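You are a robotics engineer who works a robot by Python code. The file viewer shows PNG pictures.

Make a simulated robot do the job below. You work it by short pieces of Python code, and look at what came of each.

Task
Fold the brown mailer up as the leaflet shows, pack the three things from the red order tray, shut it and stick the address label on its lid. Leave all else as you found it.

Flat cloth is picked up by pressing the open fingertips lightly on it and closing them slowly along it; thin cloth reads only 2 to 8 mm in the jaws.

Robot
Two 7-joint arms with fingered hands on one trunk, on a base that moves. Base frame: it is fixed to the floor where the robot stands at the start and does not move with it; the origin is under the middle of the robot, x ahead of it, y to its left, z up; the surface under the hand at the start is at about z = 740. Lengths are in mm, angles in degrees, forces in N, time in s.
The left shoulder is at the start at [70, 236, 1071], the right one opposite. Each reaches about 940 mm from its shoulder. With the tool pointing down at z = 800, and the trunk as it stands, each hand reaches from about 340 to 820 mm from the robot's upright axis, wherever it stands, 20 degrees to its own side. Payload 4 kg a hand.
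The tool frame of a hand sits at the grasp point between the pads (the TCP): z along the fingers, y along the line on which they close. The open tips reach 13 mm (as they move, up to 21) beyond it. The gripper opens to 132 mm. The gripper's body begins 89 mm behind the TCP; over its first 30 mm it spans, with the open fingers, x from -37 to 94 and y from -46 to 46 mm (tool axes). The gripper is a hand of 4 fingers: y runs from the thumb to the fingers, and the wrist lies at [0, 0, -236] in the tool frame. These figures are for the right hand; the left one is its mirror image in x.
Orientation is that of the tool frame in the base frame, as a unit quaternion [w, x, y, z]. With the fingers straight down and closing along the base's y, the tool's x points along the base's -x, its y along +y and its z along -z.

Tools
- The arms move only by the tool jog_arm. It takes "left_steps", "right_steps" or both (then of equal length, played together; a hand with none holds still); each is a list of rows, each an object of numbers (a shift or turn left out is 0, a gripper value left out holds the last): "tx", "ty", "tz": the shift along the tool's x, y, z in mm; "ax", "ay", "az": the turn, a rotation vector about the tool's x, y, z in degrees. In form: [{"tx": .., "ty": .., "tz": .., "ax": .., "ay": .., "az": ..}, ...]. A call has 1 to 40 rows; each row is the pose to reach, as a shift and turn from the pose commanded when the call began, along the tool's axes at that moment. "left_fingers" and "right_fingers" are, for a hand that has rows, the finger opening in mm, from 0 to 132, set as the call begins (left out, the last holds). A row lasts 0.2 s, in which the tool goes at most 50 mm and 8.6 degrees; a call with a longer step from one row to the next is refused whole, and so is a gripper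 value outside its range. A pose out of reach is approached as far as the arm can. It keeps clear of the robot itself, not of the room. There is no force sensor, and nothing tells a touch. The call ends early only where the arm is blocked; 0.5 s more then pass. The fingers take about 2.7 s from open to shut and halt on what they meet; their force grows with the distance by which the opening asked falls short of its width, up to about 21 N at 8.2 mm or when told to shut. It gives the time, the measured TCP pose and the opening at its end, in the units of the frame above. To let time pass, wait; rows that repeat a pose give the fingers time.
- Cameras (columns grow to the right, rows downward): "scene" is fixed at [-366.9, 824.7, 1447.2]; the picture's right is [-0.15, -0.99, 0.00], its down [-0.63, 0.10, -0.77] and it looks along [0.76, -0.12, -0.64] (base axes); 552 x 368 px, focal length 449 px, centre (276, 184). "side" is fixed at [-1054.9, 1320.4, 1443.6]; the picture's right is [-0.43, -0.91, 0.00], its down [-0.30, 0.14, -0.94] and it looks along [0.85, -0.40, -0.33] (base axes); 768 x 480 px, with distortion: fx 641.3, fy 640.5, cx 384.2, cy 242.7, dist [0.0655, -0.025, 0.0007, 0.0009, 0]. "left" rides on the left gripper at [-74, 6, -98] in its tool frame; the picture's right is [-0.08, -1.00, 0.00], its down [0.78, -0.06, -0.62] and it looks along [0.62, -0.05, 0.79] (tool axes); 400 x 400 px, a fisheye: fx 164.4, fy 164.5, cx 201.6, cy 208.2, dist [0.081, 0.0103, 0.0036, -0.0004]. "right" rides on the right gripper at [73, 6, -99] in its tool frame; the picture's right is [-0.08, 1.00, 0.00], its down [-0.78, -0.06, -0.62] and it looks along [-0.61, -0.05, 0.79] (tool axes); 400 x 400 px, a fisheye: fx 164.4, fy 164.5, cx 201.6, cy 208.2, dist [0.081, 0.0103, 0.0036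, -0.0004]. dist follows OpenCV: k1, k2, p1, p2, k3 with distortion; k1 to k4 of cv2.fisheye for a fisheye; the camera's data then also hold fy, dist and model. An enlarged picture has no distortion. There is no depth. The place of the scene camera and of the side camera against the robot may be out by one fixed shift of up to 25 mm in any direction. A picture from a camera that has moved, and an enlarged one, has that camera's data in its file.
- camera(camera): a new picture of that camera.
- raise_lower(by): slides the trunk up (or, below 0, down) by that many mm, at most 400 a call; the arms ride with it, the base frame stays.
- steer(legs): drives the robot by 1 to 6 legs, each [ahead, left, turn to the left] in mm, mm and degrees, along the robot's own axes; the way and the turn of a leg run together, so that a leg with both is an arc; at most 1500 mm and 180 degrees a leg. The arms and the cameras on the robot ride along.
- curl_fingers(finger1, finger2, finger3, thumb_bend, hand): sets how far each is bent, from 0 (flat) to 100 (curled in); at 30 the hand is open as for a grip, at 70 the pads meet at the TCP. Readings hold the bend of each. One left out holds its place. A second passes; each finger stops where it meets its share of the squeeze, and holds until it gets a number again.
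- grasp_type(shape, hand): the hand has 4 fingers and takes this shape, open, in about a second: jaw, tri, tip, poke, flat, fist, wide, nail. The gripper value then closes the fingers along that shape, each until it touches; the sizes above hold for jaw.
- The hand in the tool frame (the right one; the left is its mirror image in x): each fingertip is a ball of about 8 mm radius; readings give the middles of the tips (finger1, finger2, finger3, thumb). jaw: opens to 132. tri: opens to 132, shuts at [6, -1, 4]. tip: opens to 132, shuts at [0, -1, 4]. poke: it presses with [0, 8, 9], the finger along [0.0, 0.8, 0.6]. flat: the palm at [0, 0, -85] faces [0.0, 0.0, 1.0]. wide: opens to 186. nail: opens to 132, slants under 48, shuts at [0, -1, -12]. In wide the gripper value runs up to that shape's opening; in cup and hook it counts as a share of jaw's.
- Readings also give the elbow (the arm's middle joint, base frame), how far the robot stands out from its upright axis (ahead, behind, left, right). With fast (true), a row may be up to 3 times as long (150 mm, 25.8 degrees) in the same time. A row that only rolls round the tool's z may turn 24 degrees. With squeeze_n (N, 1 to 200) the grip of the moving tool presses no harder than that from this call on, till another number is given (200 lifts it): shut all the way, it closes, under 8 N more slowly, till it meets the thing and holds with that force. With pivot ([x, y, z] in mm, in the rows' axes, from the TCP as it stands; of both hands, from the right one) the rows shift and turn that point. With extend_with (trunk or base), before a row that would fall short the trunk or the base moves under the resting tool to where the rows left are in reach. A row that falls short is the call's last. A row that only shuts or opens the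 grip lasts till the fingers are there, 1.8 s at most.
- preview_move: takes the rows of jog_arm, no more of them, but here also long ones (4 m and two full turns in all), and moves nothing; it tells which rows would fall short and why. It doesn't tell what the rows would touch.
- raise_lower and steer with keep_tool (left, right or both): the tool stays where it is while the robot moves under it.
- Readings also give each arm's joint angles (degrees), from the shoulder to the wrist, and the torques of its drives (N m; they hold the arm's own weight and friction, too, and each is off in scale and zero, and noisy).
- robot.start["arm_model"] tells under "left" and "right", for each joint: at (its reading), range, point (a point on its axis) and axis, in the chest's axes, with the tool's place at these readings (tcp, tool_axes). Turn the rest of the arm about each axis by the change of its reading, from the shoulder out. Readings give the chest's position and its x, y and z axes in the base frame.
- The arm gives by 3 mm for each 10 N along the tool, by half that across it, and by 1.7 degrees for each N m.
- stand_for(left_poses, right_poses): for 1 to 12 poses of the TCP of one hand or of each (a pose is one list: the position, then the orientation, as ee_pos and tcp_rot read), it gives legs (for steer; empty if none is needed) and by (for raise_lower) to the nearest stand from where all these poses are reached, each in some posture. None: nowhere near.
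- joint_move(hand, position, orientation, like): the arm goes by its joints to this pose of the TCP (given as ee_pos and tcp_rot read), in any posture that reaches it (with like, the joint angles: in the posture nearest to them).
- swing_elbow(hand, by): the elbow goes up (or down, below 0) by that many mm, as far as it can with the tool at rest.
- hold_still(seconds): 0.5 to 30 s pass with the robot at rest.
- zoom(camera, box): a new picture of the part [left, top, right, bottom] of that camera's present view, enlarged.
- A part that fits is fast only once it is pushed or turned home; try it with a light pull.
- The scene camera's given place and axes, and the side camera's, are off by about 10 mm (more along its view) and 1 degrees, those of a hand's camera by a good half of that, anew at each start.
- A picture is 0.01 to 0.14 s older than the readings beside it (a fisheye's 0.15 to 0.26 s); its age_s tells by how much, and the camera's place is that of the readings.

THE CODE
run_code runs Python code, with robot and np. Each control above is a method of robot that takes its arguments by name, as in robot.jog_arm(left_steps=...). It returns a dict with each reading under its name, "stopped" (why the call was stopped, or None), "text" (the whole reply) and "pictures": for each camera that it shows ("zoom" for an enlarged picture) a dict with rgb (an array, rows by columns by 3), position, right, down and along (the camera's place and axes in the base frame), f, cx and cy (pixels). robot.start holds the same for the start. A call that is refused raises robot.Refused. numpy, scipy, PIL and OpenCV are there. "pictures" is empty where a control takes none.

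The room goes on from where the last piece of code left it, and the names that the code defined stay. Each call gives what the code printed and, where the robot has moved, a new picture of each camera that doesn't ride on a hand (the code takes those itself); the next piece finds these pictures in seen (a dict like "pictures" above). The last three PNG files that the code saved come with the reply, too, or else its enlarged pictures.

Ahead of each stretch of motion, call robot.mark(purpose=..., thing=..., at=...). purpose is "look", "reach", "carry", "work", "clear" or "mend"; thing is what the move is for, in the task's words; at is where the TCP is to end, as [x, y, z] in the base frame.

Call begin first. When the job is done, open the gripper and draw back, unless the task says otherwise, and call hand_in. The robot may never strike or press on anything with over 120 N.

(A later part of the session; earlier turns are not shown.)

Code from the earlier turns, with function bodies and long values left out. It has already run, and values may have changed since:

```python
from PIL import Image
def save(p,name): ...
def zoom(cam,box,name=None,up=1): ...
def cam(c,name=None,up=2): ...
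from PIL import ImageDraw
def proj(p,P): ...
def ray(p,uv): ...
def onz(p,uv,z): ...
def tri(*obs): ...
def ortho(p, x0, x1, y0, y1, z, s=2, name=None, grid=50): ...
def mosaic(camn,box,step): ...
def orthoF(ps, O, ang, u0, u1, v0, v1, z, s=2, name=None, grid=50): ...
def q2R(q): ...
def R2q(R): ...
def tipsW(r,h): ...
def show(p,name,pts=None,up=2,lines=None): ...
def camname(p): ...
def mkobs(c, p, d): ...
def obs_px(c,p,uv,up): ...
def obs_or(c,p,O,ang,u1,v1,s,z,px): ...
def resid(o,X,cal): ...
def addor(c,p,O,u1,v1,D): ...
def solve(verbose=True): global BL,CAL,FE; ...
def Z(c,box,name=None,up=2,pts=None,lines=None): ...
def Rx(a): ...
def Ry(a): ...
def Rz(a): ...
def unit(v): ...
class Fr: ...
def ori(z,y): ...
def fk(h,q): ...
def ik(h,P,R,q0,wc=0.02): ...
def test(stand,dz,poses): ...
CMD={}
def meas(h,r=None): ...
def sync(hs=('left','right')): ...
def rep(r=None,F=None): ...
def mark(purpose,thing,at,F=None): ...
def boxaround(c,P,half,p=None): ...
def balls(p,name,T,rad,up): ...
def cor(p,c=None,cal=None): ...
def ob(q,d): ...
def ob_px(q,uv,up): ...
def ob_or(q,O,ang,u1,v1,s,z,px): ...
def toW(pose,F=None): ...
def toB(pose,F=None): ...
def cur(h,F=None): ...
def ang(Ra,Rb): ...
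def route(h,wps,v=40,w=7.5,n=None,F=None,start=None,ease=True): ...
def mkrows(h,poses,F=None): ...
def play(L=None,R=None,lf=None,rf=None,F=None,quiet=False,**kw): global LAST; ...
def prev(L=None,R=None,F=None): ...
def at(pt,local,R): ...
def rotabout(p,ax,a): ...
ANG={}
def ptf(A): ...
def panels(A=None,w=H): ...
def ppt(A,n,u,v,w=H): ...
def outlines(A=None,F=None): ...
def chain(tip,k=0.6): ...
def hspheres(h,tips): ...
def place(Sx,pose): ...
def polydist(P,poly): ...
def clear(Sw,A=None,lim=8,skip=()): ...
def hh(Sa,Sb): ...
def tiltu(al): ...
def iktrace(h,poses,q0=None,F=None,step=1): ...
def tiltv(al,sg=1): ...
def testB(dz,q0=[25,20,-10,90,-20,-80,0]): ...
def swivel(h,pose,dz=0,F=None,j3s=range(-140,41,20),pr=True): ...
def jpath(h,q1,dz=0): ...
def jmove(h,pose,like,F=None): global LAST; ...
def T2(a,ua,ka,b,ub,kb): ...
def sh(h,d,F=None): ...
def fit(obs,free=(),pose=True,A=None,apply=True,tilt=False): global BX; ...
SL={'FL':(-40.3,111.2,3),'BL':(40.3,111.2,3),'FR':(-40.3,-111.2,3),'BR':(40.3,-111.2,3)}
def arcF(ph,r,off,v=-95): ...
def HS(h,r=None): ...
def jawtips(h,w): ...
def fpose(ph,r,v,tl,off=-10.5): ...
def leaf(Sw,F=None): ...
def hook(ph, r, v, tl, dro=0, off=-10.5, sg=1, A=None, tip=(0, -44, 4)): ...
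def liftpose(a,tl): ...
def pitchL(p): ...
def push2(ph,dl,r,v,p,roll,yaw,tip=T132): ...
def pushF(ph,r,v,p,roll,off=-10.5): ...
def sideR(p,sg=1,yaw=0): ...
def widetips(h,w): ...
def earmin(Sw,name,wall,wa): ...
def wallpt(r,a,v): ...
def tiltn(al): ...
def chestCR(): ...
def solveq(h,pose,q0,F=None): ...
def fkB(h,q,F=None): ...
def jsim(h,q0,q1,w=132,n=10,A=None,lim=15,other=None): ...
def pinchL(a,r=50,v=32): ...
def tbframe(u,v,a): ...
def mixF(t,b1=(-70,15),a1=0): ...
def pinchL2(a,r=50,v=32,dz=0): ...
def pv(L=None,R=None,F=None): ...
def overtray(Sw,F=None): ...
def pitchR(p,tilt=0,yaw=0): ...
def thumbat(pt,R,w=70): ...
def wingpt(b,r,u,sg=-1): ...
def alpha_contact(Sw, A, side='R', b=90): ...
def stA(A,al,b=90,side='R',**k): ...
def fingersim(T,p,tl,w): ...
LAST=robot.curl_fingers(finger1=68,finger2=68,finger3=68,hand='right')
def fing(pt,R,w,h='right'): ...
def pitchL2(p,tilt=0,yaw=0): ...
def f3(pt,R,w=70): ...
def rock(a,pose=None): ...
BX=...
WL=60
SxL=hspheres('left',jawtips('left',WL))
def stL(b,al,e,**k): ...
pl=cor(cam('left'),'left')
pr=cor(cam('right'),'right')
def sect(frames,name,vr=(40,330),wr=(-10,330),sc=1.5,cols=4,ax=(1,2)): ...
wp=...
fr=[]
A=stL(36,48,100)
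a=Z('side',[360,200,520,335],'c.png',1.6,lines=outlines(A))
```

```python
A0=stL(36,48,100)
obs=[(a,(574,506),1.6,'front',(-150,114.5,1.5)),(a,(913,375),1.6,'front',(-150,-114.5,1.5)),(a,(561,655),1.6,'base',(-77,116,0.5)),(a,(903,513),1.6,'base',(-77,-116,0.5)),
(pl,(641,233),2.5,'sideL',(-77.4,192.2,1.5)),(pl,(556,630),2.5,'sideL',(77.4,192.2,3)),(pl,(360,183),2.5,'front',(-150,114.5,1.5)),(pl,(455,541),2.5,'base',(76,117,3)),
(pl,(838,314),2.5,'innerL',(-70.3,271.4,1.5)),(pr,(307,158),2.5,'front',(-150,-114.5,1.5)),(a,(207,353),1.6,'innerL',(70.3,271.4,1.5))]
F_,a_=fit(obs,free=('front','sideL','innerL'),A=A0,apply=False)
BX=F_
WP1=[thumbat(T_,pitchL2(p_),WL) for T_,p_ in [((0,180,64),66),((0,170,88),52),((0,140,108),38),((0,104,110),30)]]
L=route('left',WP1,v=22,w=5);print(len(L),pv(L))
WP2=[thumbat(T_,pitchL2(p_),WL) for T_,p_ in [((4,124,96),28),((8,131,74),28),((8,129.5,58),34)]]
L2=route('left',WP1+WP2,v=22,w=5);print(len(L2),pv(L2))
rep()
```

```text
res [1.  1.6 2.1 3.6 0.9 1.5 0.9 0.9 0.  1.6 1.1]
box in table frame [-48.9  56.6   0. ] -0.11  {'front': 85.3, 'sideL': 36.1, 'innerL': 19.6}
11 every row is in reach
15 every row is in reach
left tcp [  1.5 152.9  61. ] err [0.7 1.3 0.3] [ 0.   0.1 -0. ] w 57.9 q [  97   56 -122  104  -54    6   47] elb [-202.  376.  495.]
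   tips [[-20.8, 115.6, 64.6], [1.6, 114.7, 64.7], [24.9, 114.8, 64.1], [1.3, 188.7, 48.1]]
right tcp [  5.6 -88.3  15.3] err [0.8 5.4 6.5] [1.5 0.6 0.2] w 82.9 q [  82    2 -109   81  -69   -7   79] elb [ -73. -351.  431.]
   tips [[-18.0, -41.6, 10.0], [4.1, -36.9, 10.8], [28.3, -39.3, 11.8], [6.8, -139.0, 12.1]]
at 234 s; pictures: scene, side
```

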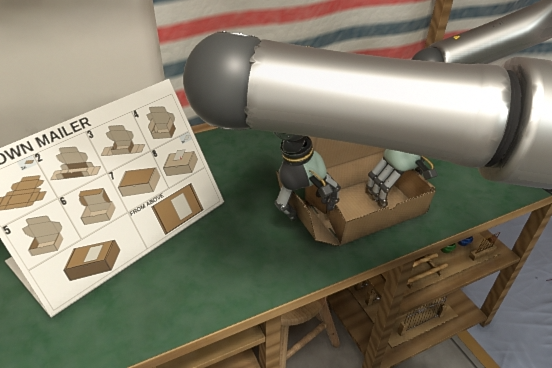

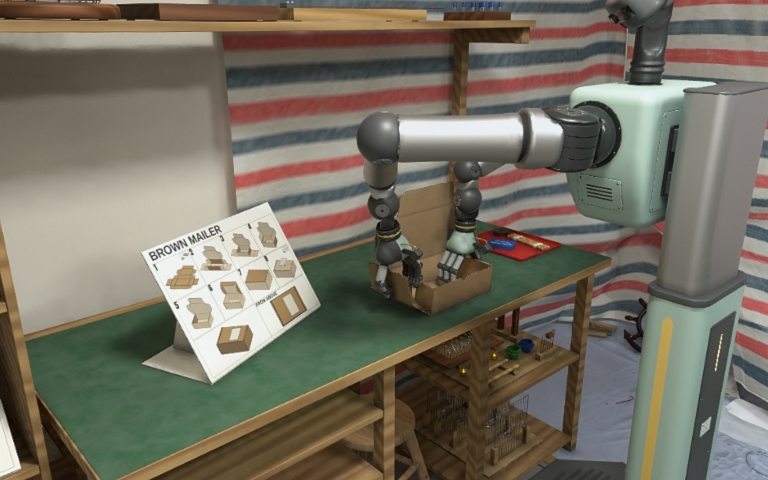

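```python
ANG.update(front=a_['front'])
mark('work','left side wall of the mailer',WP1[2][0])
L=route('left',WP1[:3],v=20,w=5);print(len(L))
play(L=L)
A=stL(80,50,90)
a=Z('side',[360,200,520,335],'c.png',1.3)
pl=cor(cam('left'),'left'); show(pl,'b.png',None,2)
pr=cor(cam('right'),'right'); show(pr,'a.png',None,2)
```

```text
10
left tcp [  0.4 117.9 143. ] err [ 0.4 -0.9  1.5] [ 0.1  0.1 -0.1] w 58.8 q [  90   70 -115   99  -37   41   38] elb [-273.  424.  475.]
   tips [[-22.7, 91.3, 169.6], [0.3, 90.5, 169.9], [23.6, 90.0, 169.5], [0.5, 137.6, 110.5]]
right tcp [  5.8 -89.8  15.7] err [1.  3.9 6.9] [1.4 0.6 0.2] w 81.7 q [  82    2 -109   81  -68   -7   78] elb [ -73. -349.  432.]
   tips [[-18.0, -41.0, 10.5], [5.2, -40.5, 10.7], [28.4, -40.8, 12.1], [6.9, -140.5, 12.6]]
at 238 s; pictures: scene, side, c.png, b.png, a.png
```

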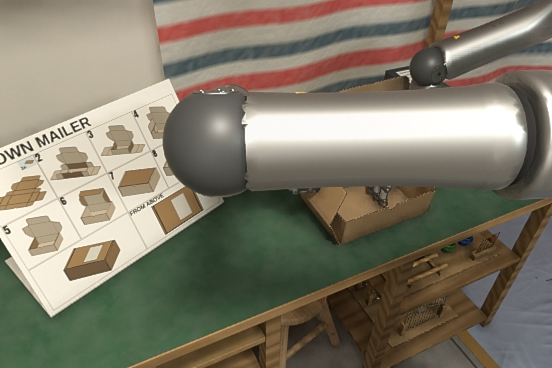

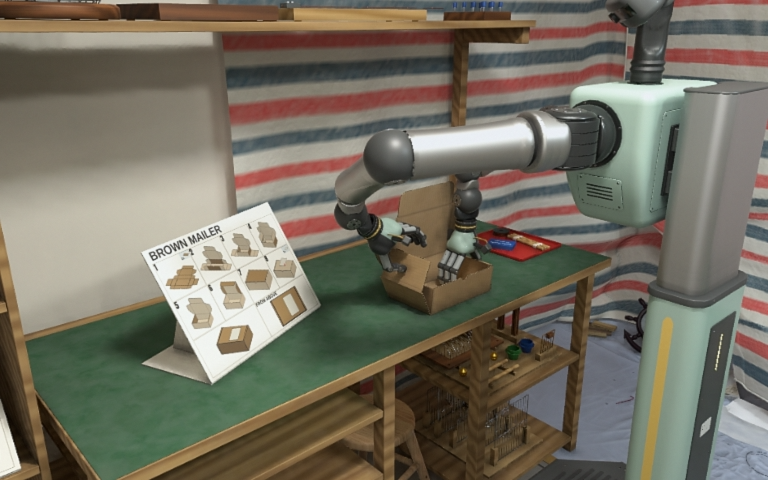

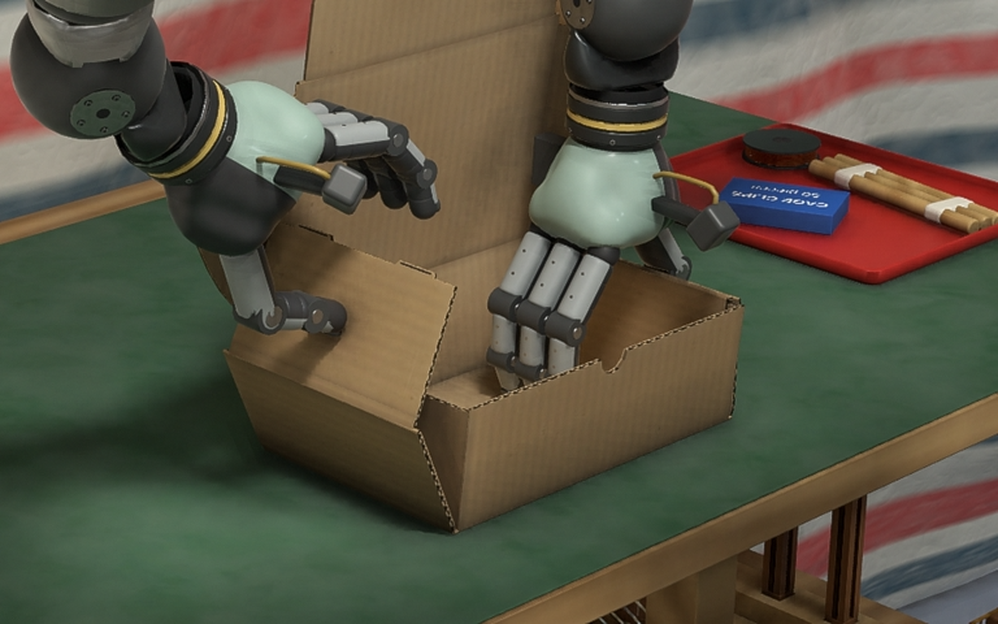

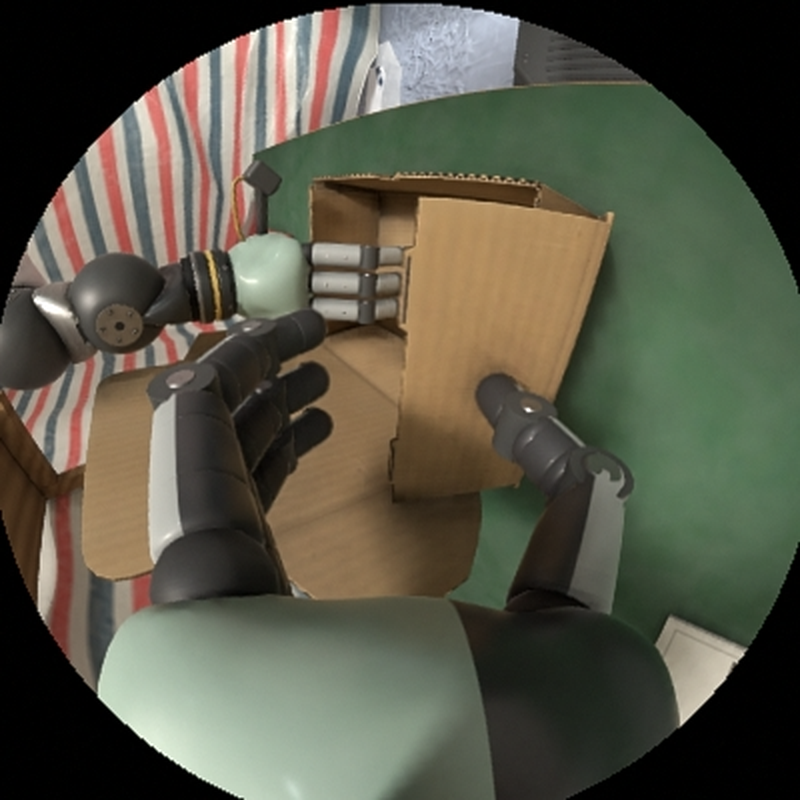

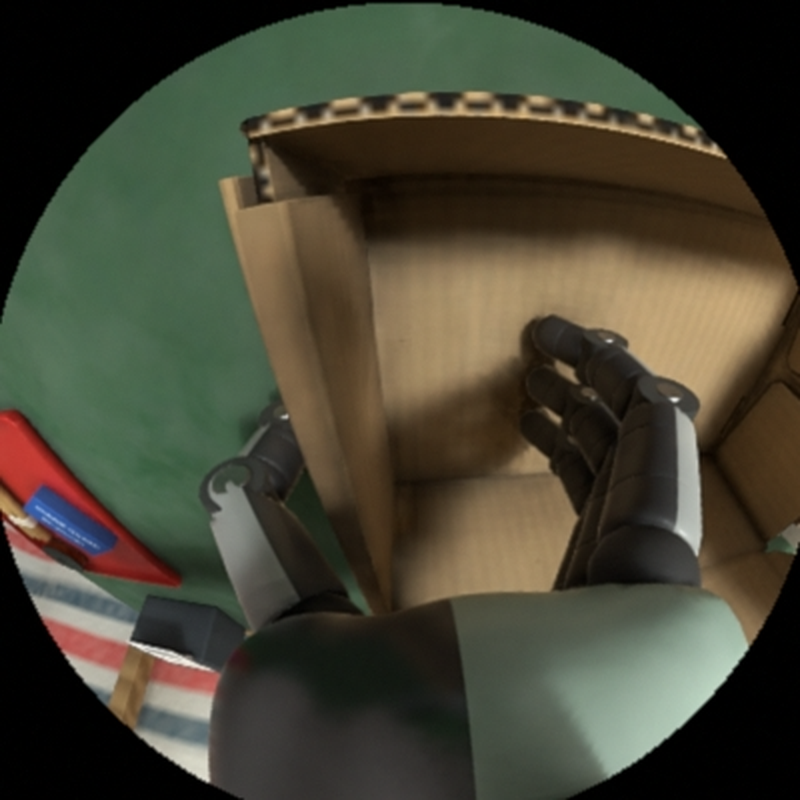

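```python
A0=stL(62,65,90)
obs=[(a,(467,411),1.3,'front',(-150,114.5,1.5)),(a,(742,305),1.3,'front',(-150,-114.5,1.5)),(a,(456,532),1.3,'base',(-77,117,0.5)),
(a,(416,429),1.3,'sideL',(-77.4,192.2,0.5)),(a,(224,351),1.3,'sideL',(77.4,192.2,0.5)),(a,(455,288),1.3,'innerL',(-70.3,271.4,1)),
(pl,(612,213),2,'sideL',(-77.4,192.2,0.5)),(pl,(420,197),2,'innerL',(-70.3,271.4,0)),(pl,(394,501),2,'innerL',(70.3,271.4,0)),(pl,(517,487),2,'sideL',(77.4,192.2,0)),(pl,(540,183),2,'front',(-150,114.5,1.5))]
F_,a_=fit(obs,free=('front','sideL','innerL'),A=A0,apply=False)
print(a_)
a=Z('side',[360,200,520,335],'c.png',1.3,lines=outlines(a_,F_))
show(pl,'b.png',None,2,outlines(a_,F_))
```

```text
res [1.2 1.5 2.3 3.4 1.1 1.  1.2 1.7 2.9 2.6 1.9]
box in table frame [-48.9  56.2   0. ] -0.07  {'front': 85.2, 'sideL': 67.2, 'innerL': 16.6}
{'front': np.float64(85.21431149303196), 'back': 83.5, 'lid': 15, 'earBR': 90, 'earBL': 90, 'dustL': np.float64(0.21421391794961803), 'earFL': 90, 'earFR': 90, 'sideR': 90, 'spineR': 80, 'innerR': 100, 'sideL': np.float64(67.1660483143694), 'spineL': 32.5, 'innerL': np.float64(16.583777519881213)}
at 238 s; pictures: c.png, b.png
```

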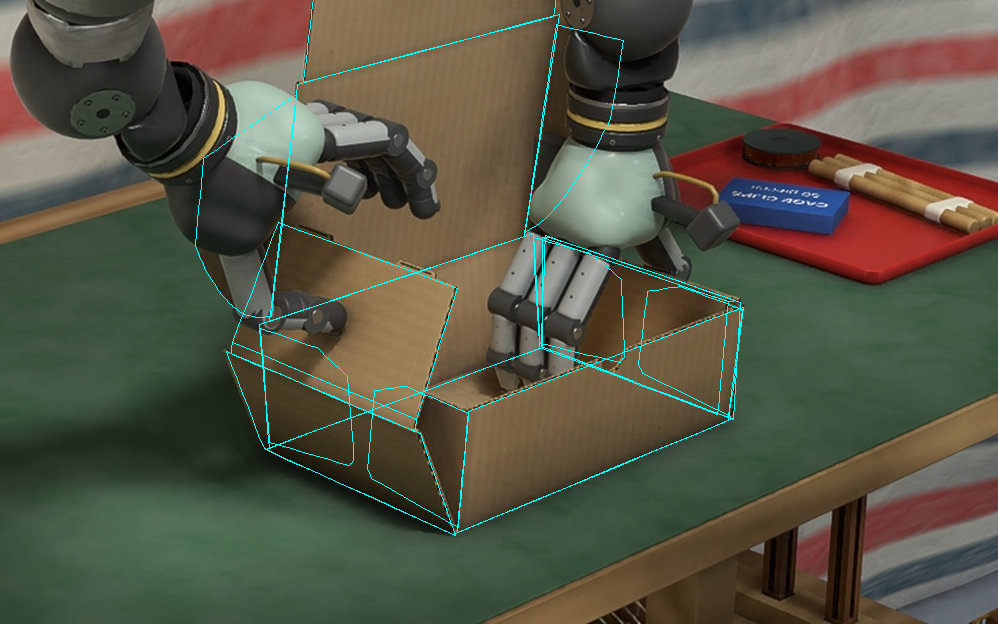

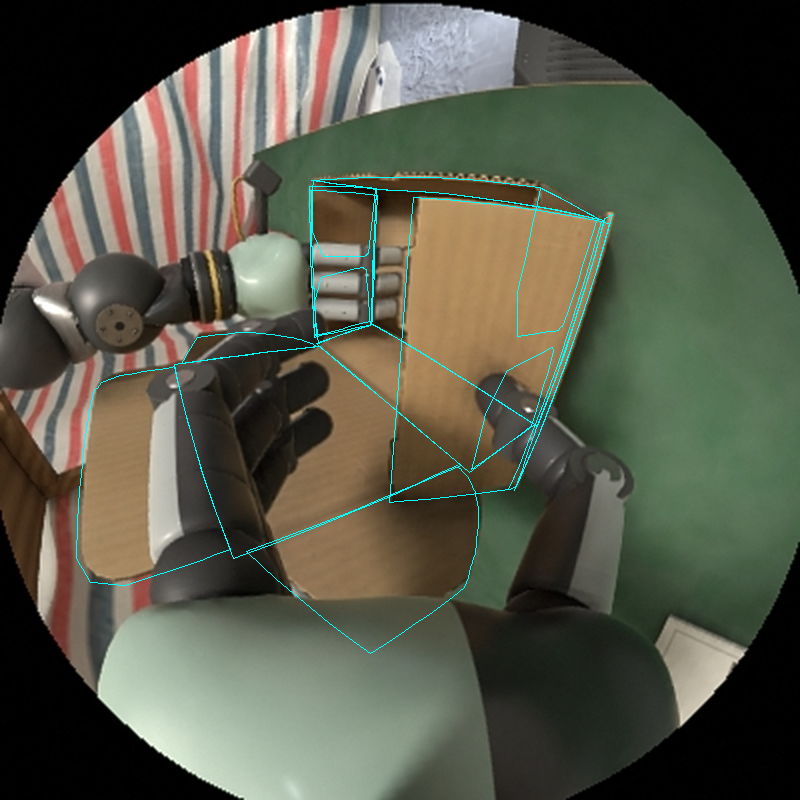

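```python
BX=F_
WP=[thumbat(T_,pitchL2(p_),WL) for T_,p_ in [((0,116,108),32),((4,122,95),28),((8,129,75),28),((8,128.5,58),34)]]
L=route('left',WP,v=16,w=5);print(len(L),pv(L))
mark('work','left side wall of the mailer',WP[-1][0])
play(L=L)
a=Z('side',[360,200,520,335],'c.png',1.3)
pl=cor(cam('left'),'left'); show(pl,'b.png',None,2)
pr=cor(cam('right'),'right'); show(pr,'a.png',None,2)
```

```text
7 every row is in reach
left tcp [  7.7 110.4 104.3] err [-0.3  0.7 11.4] [-0.1 -0.2  0. ] w 49.6 q [  84   66 -117   92  -26   45   38] elb [-251.  410.  457.]
   tips [[-15.5, 85.8, 132.7], [7.5, 85.1, 133.1], [30.8, 84.6, 132.9], [8.4, 123.6, 85.6]]
right tcp [  5.4 -90.7  16.2] err [0.6 2.5 7.4] [ 1.3  0.5 -0.1] w 82.0 q [  82    2 -110   81  -68   -7   78] elb [ -72. -349.  431.]
   tips [[-18.1, -41.8, 10.8], [5.1, -41.5, 11.1], [28.3, -41.9, 12.5], [6.1, -141.5, 13.2]]
at 240 s; pictures: scene, side, c.png, b.png, a.png
```

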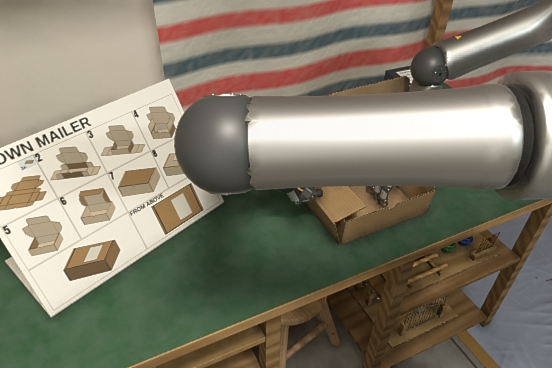

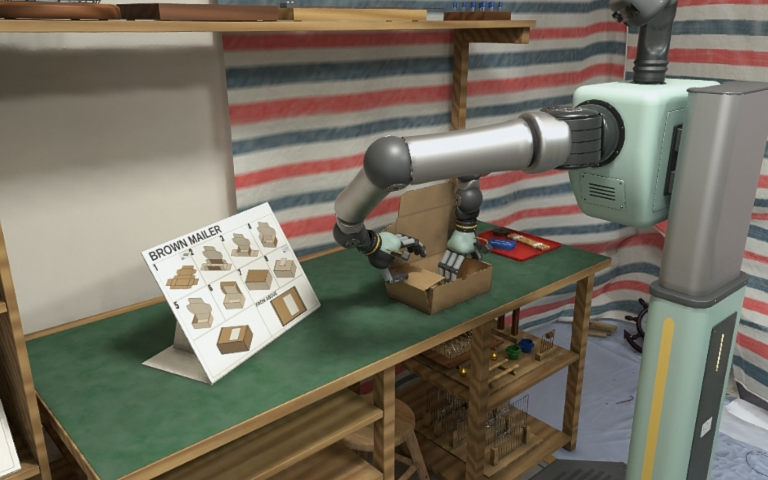

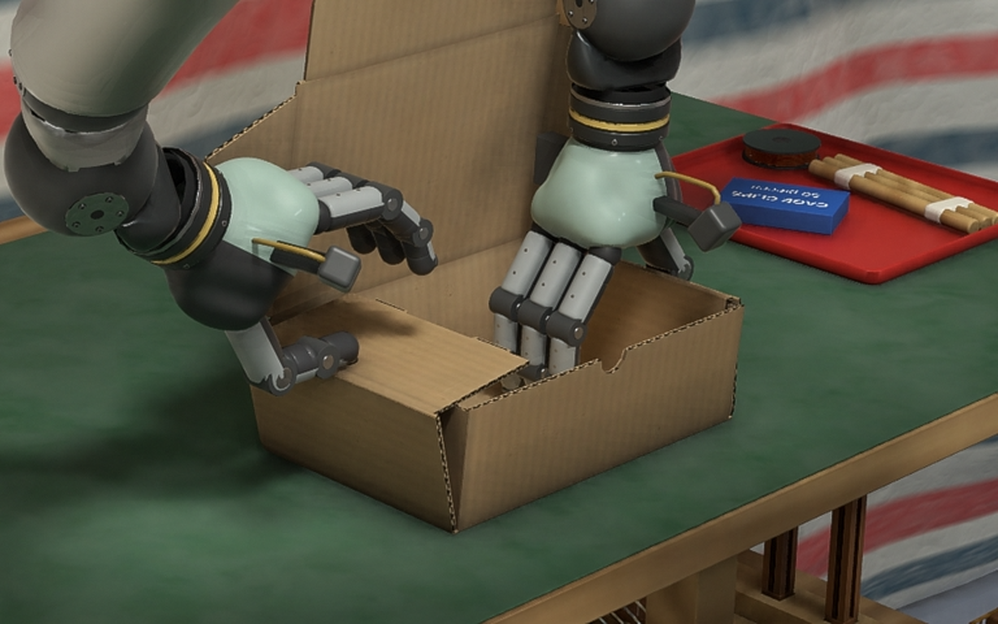

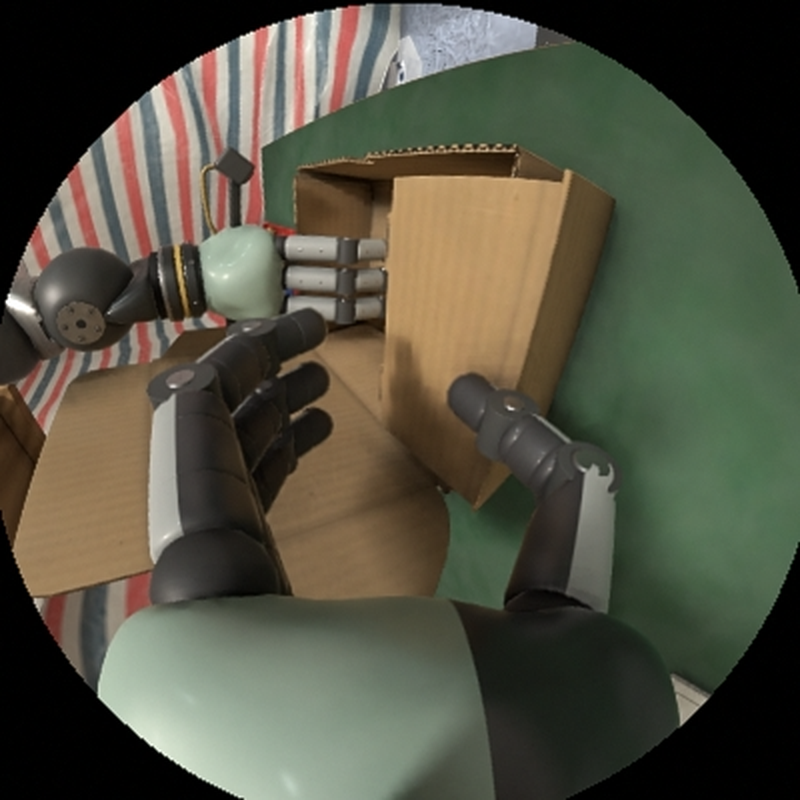

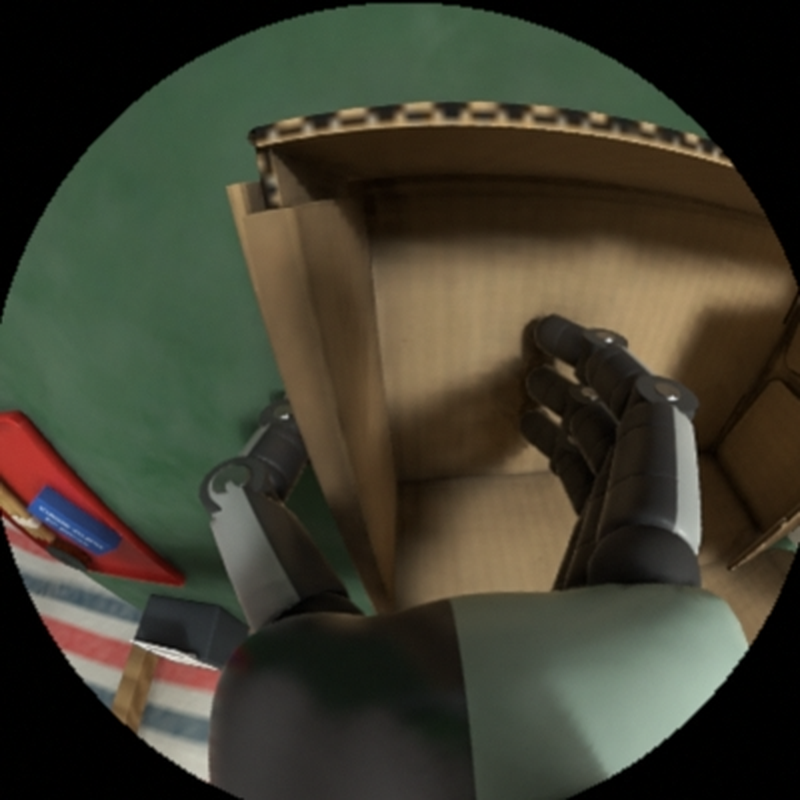

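```python
def fingL(pt,R,w): return at(pt,(0,w/2+8,5),R)
A=stL(80,95,90)
PA=[thumbat((6,126,72),pitchL2(48,2),50),thumbat((4,124,79),pitchL2(72,5),38)]
LA=route('left',PA,v=16,w=6.5)
Fp=PA[-1][0]+PA[-1][1]@np.array([0,27,5]);print('fingertip',Fp)
PB=[fingL(Fp+(0,0,1),pitchL2(78,5),52),fingL(Fp,pitchL2(74,5),66),fingL(Fp+(0,0,0),pitchL2(56,5),66)]
LB=route('left',PB,v=6,w=5,start=LA[-1])
print(len(LA),len(LB),pv(LA+LB))
for P_,w_ in ((PA[0],50),(PA[1],38),(PB[0],52),(PB[1],66),(PB[2],66)):
    Sw=place(hspheres('left',jawtips('left',w_)),P_);print(P_[0].round(0),Sw[Sw[:,4]==13][0,:3].round(0),clear(Sw,A,10))
print([np.round(x[0]+x[1]@np.array([0,41,5]),0).tolist() for x in LB])
```

```text
fingertip [ 2.59 70.91 95.14]
8 8 every row is in reach
[  5. 103.  98.] [  6. 126.  72.] {'earBL': ('thtip', 3.6), 'sideL': ('thtip', -6.4), 'spineL': ('thtip', -5.2), 'innerL': ('thtip', -2.6)}
[ 3. 98. 92.] [  4. 124.  79.] {'earBL': ('thtip', 7.2), 'sideL': ('thtip', -2.5), 'spineL': ('thtip', -7.7), 'innerL': ('thtip', -9.4)}
[  3. 105.  94.] [  4. 139.  83.] {'sideL': ('thtip', 1.0), 'spineL': ('thtip', 0.9), 'innerL': ('tip1', -0.4)}
[  3. 112.  89.] [  5. 151.  73.] {'innerL': ('tip1', -1.2)}
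[  4. 108.  76.] [  7. 141.  49.] {'sideL': ('thtip', 3.7), 'innerL': ('tip1', -1.2)}
[[2.0, 60.0, 100.0], [2.0, 64.0, 98.0], [3.0, 70.0, 96.0], [3.0, 71.0, 95.0], [3.0, 72.0, 95.0], [3.0, 72.0, 95.0], [3.0, 71.0, 95.0], [3.0, 71.0, 95.0]]
at 240 s; pictures: scene, side
```

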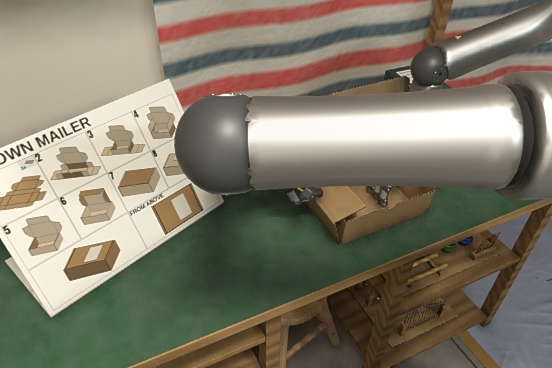

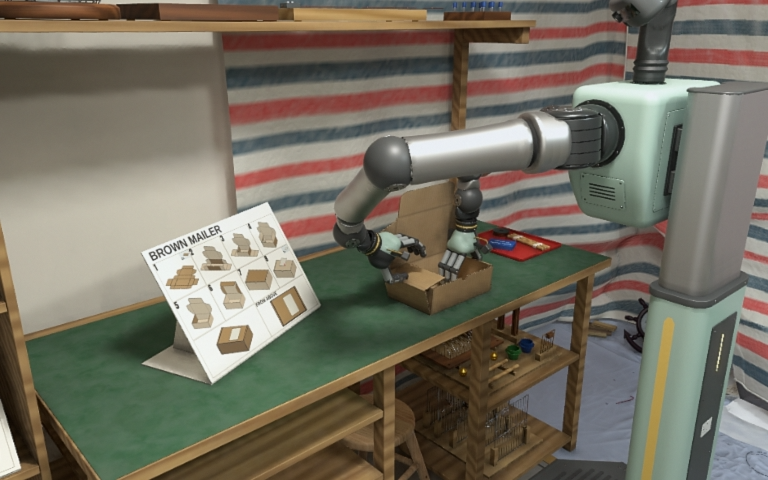

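```python
PA=[thumbat((6,125,74),pitchL2(48,2),46),thumbat((4,122,81),pitchL2(72,5),38)]
LA=route('left',PA,v=16,w=6.5)
mark('mend','left inner wall of the mailer',PA[-1][0])
play(L=LA,lf=38)
a=Z('side',[360,200,520,335],'c.png',1.3)
pl=cor(cam('left'),'left'); show(pl,'b.png',None,2)
```

```text
left tcp [ 4.6 93.7 99.5] err [ 1.7 -2.4  6. ] [ 0.1 -0.3 -0.4] w 39.5 q [  98   57 -119  112  -51    3   52] elb [-202.  381.  508.]
   tips [[-18.8, 66.7, 100.8], [4.3, 66.6, 103.1], [27.1, 66.6, 105.6], [6.4, 121.1, 86.2]]
right tcp [  5.4 -90.8  16.1] err [0.6 2.4 7.3] [ 1.2  0.7 -0. ] w 81.9 q [  82    2 -110   81  -68   -7   78] elb [ -73. -349.  434.]
   tips [[-18.2, -42.0, 10.7], [5.0, -41.6, 10.9], [28.3, -42.0, 12.3], [6.3, -141.6, 13.2]]
at 243 s; pictures: scene, side, c.png, b.png
```

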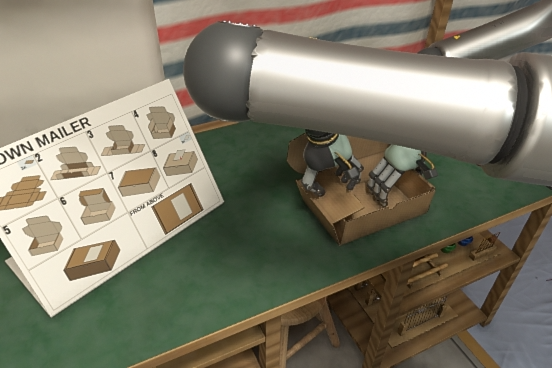

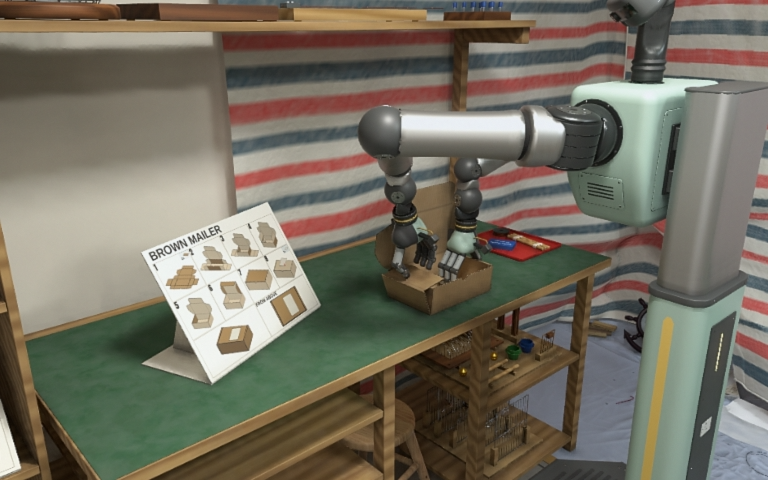

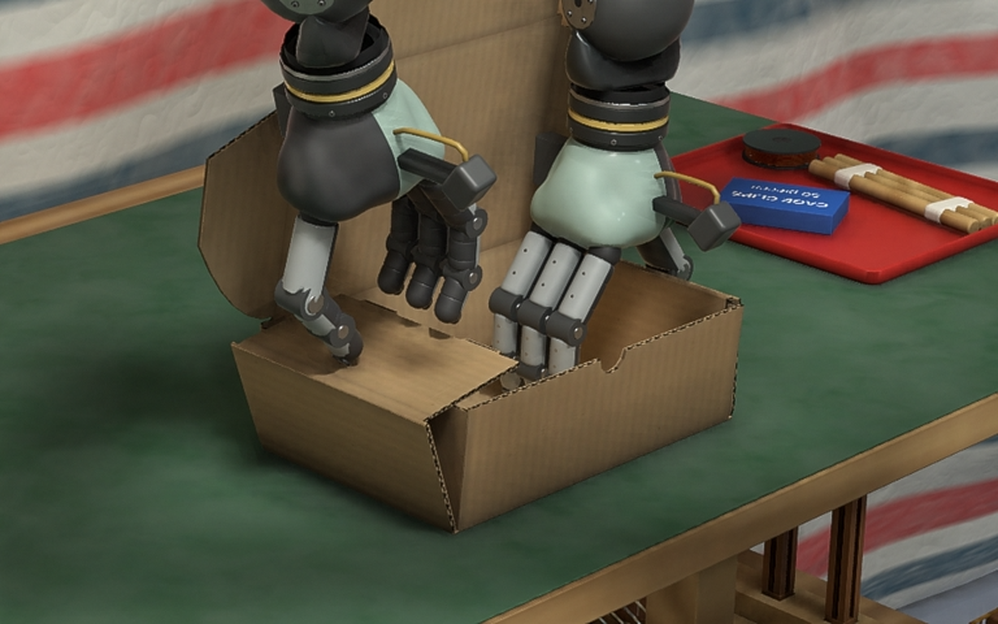

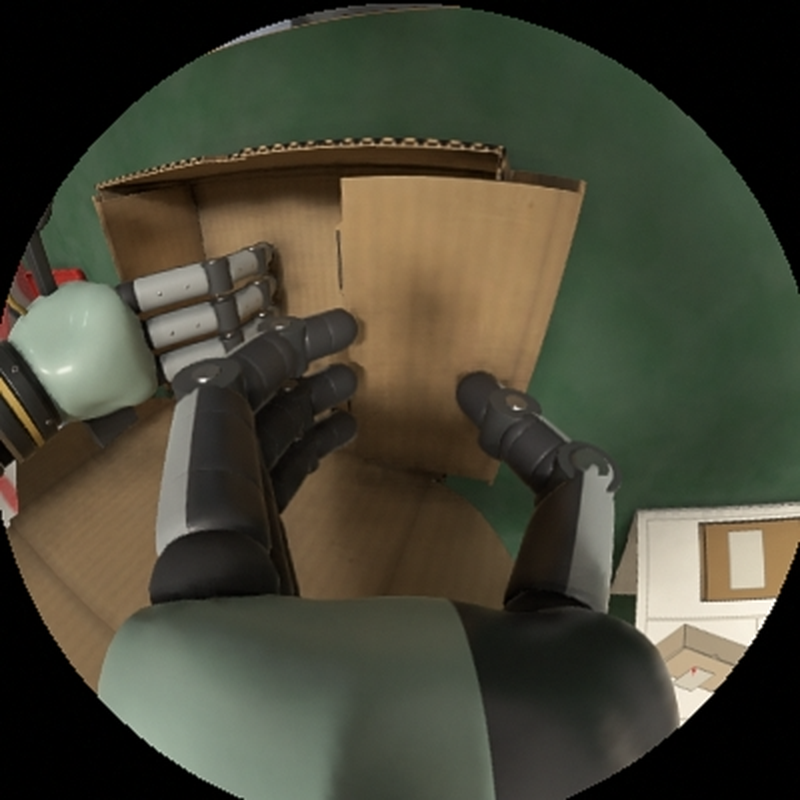

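```python
A0=stL(72,105,90);A0['spineL']=100;A0['innerL']=5
obs=[(a,(467,411),1.3,'front',(-150,114.5,1.5)),(a,(742,305),1.3,'front',(-150,-114.5,1.5)),(a,(456,532),1.3,'base',(-77,117,0.5)),
(a,(425,420),1.3,'sideL',(-77.4,192.2,0.5)),(a,(232,344),1.3,'sideL',(77.4,192.2,0.5)),(a,(517,361),1.3,'innerL',(-70.3,271.4,0.5)),
(pl,(586,181),2,'sideL',(-77.4,192.2,0.5)),(pl,(342,179),2,'innerL',(-70.3,271.4,0)),(pl,(493,485),2,'sideL',(77.4,192.2,0)),(pl,(503,150),2,'front',(-150,114.5,1.5))]
F_,a_=fit(obs,free=('front','sideL','spineL','innerL'),A=A0,apply=False)
print(panels(a_)['innerL'].round(1),panels(a_)['sideL'].round(1))
p2=Z('side',[395,255,465,315],'c.png',1.3)
```

```text
res [1.4 0.8 2.  3.7 1.1 0.4 1.3 1.3 1.7 1.5]
box in table frame [-47.7  56.    0. ] 0.24  {'front': 85.0, 'sideL': 72.8, 'spineL': 48.7, 'innerL': 52.7}
[[ 73.5 136.4  78.2]
 [ 70.3  64.1  85.5]
 [-70.3  64.1  85.5]
 [-73.5 136.4  78.2]] [[ 77.4 117.8   1.5]
 [ 77.4 139.8  72.6]
 [-77.4 139.8  72.6]
 [-77.4 117.8   1.5]]
at 243 s; pictures: c.png
```

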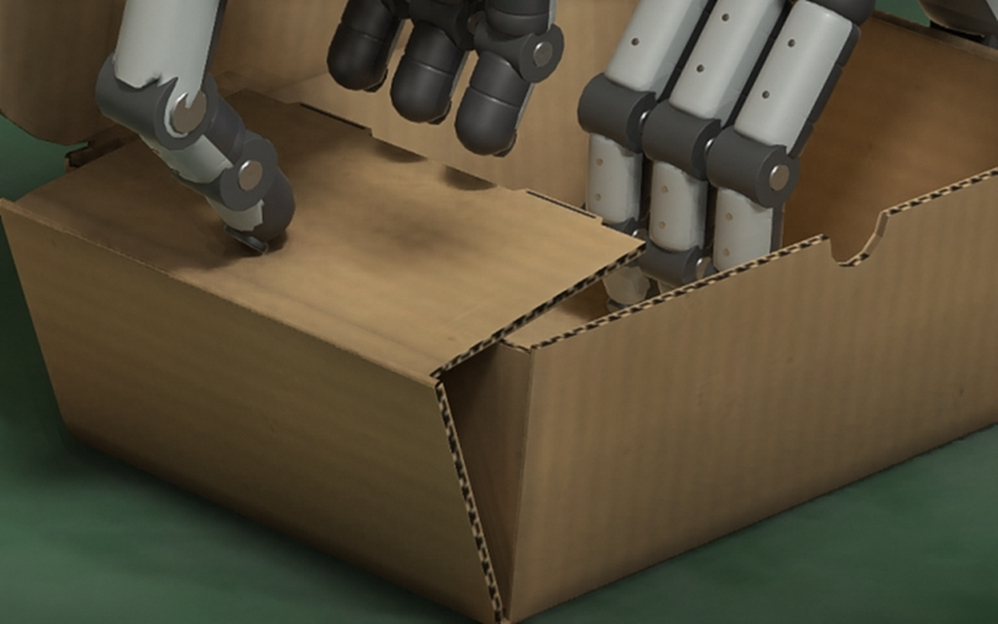

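```python
P1=thumbat((4,120,84),pitchL2(84,3),18)
L1=route('left',[P1],v=8,w=4.5,n=4)
PB=[fingL((3,80,89),pitchL2(94,3),36),fingL((3,70,89),pitchL2(92,3),62),fingL((3,69,90),pitchL2(72,4),62),fingL((4,69,91),pitchL2(58,5),62)]
LB=route('left',[PB[0],PB[1]],n=5,start=L1[-1],ease=False)+route('left',PB[2:],v=16,w=7,start=PB[1])
print(len(L1),len(LB),pv(L1+LB))
for P_,w_ in ((P1,18),(PB[0],36),(PB[1],62),(PB[2],62),(PB[3],62)):
    Sw=place(hspheres('left',jawtips('left',w_)),P_);print(P_[0].round(0),Sw[Sw[:,4]==13][0,:3].round(0),clear(Sw,stL(86,85,90),10))
mark('mend','left inner wall of the mailer',PB[-1][0])
play(L=L1,lf=18)
a=Z('side',[360,200,520,335],'c.png',1.3)
pl=cor(cam('left'),'left'); show(pl,'b.png',None,2)
```

```text
4 12 every row is in reach
[  4. 102.  90.] [  4. 120.  84.] {'earBL': ('thtip', 9.4), 'sideL': ('thtip', -1.8), 'spineL': ('thtip', -7.3), 'innerL': ('tip2', -9.2)}
[  3. 106.  96.] [  3. 133.  94.] {'spineL': ('thtip', 8.9), 'innerL': ('tip1', -8.8)}
[  3. 109.  95.] [  3. 149.  93.] {'innerL': ('tip2', -9.0)}
[  4. 108.  83.] [  5. 145.  66.] {'innerL': ('tip1', -9.2)}
[  5. 105.  75.] [  8. 137.  50.] {'sideL': ('thtip', 5.2), 'innerL': ('tip1', -9.2)}
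left tcp [  3.9 100.3  91.3] err [ 0.2 -1.7  1.4] [-0.3 -0.  -0.3] w 17.7 q [ 100   48 -119  111  -60   -1   60] elb [-163.  345.  518.]
   tips [[-19.6, 85.9, 87.8], [3.5, 87.2, 89.4], [26.8, 86.9, 91.0], [4.4, 111.3, 89.9]]
right tcp [  5.6 -90.6  16.3] err [0.8 2.7 7.5] [1.2 0.9 0.2] w 82.2 q [  82    2 -109   81  -68   -7   78] elb [ -72. -348.  434.]
   tips [[-18.2, -41.8, 11.0], [5.0, -41.4, 11.2], [28.3, -41.6, 12.4], [6.7, -141.4, 13.3]]
at 244 s; pictures: scene, side, c.png, b.png
```

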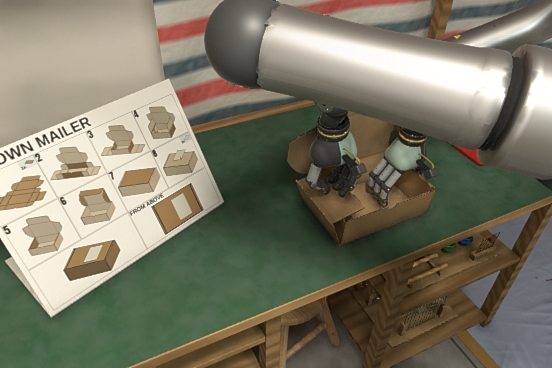

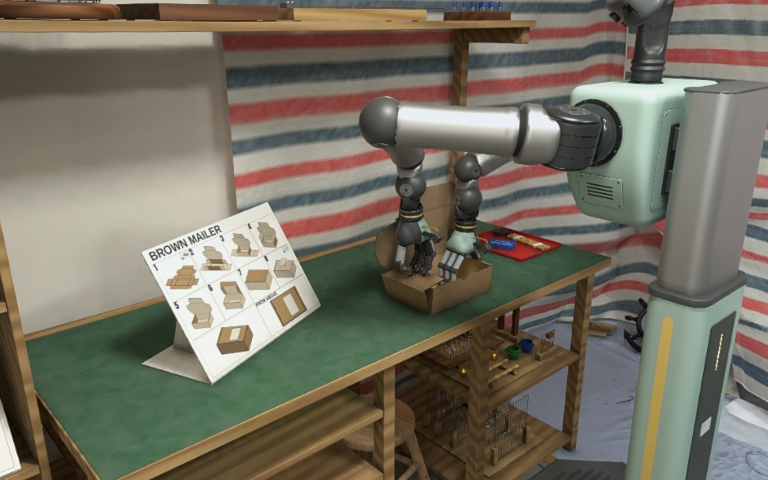

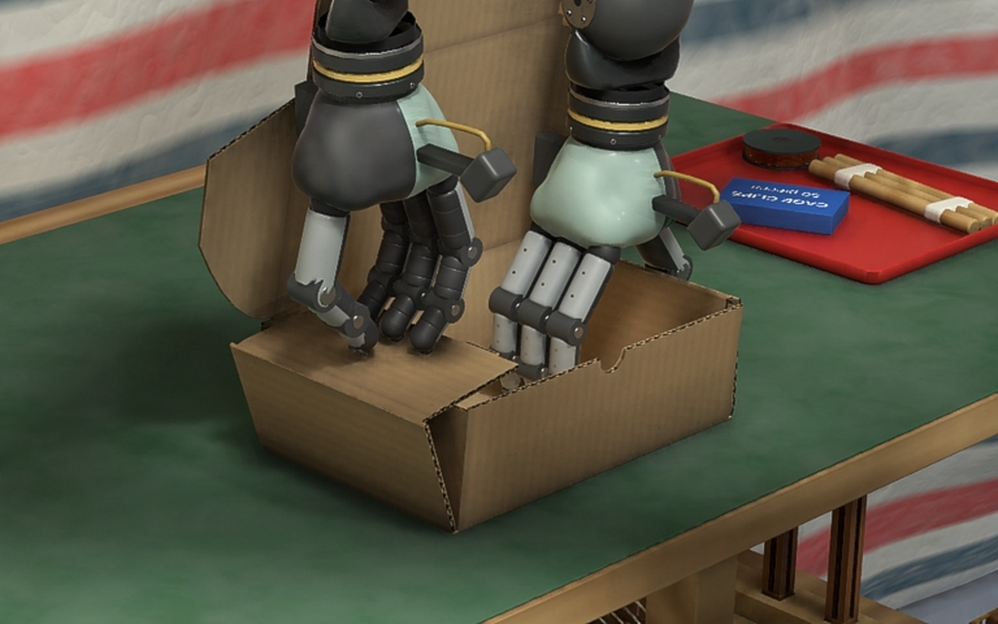

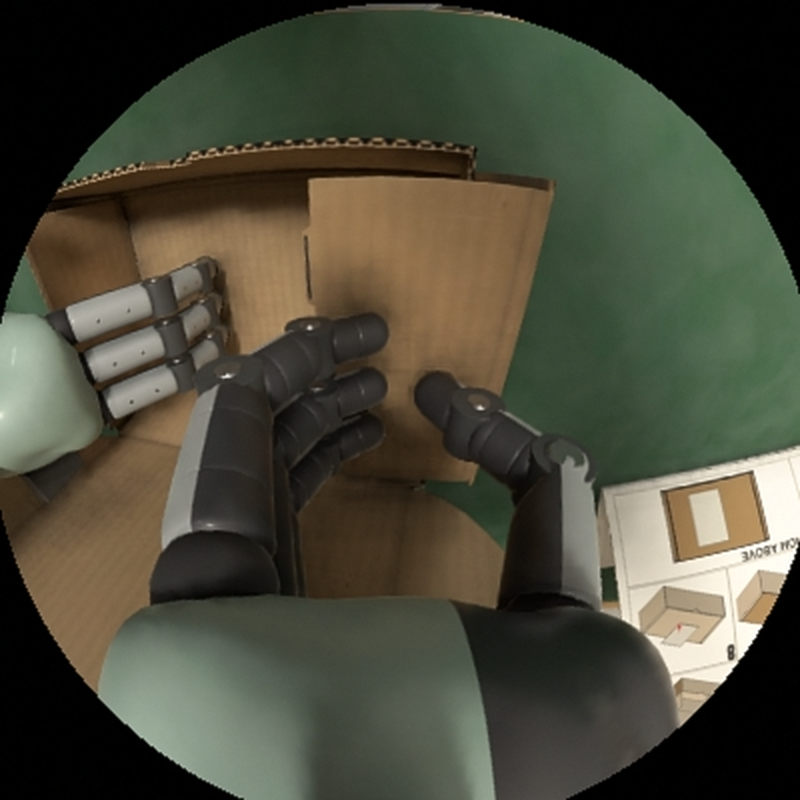

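```python
BX=Fr(F_.o[0],F_.o[1],F_.a,F_.o[2]) if False else BX
PB=[fingL((3,84,88),pitchL2(94,3),38),fingL((3,79,88),pitchL2(92,3),66),fingL((3,78,88),pitchL2(76,4),66),fingL((4,77,89),pitchL2(62,5),66)]
LB=route('left',[PB[0],PB[1]],n=5,ease=False)+route('left',PB[2:],v=18,w=7.5,start=PB[1],ease=False)
PC=thumbat((8,128.5,54),pitchL2(60,6),48)
LC=route('left',[PC],v=5,w=5,start=PB[-1],n=4)
print(len(LB),pv(LB+LC),PC[0],PB[-1][0])
mark('work','left side wall of the mailer',PC[0])
play(L=LB,lf=66)
if LAST['left_gripper_width']>60 and np.linalg.norm(meas('left')[0]-CMD['left'][0])<5:
    play(L=LC,lf=48)
a=Z('side',[360,200,520,335],'c.png',1.3)
pl=cor(cam('left'),'left'); show(pl,'b.png',None,2)
```

```text
10 every row is in reach [  5.89 101.49  74.1 ] [  5.29 115.55  74.22]
left tcp [  5.6 113.3  77. ] err [ 0.3 -2.3  2.8] [-0.1  0.2  0.2] w 68.9 q [  92   63 -118  106  -42   12   42] elb [-235.  404.  483.]
   tips [[-18.4, 74.0, 90.4], [4.5, 72.4, 92.6], [27.5, 75.5, 94.1], [8.1, 150.2, 52.5]]
right tcp [  5.6 -90.4  16.1] err [0.8 2.9 7.3] [ 1.3  0.6 -0. ] w 81.9 q [  82    2 -110   81  -68   -7   78] elb [ -73. -345.  433.]
   tips [[-18.0, -41.5, 10.8], [5.2, -41.1, 11.0], [28.4, -41.5, 12.4], [6.4, -141.1, 13.1]]
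left tcp [  6.1 102.3  73.8] err [ 0.2  0.8 -0.3] [0.3 0.1 0.2] w 38.8 q [  91   63 -118  107  -40   11   42] elb [-234.  406.  481.]
   tips [[-17.7, 75.6, 80.9], [5.2, 76.9, 84.1], [28.6, 78.6, 84.8], [7.8, 124.3, 59.1]]
right tcp [  5.7 -90.7  16.5] err [0.9 2.6 7.7] [1.2 0.8 0.1] w 82.0 q [  82    2 -109   81  -68   -7   78] elb [ -72. -350.  434.]
   tips [[-17.7, -42.9, 10.7], [5.2, -41.5, 11.4], [28.4, -41.8, 12.7], [6.6, -141.5, 13.5]]
at 248 s; pictures: scene, side, c.png, b.png
```

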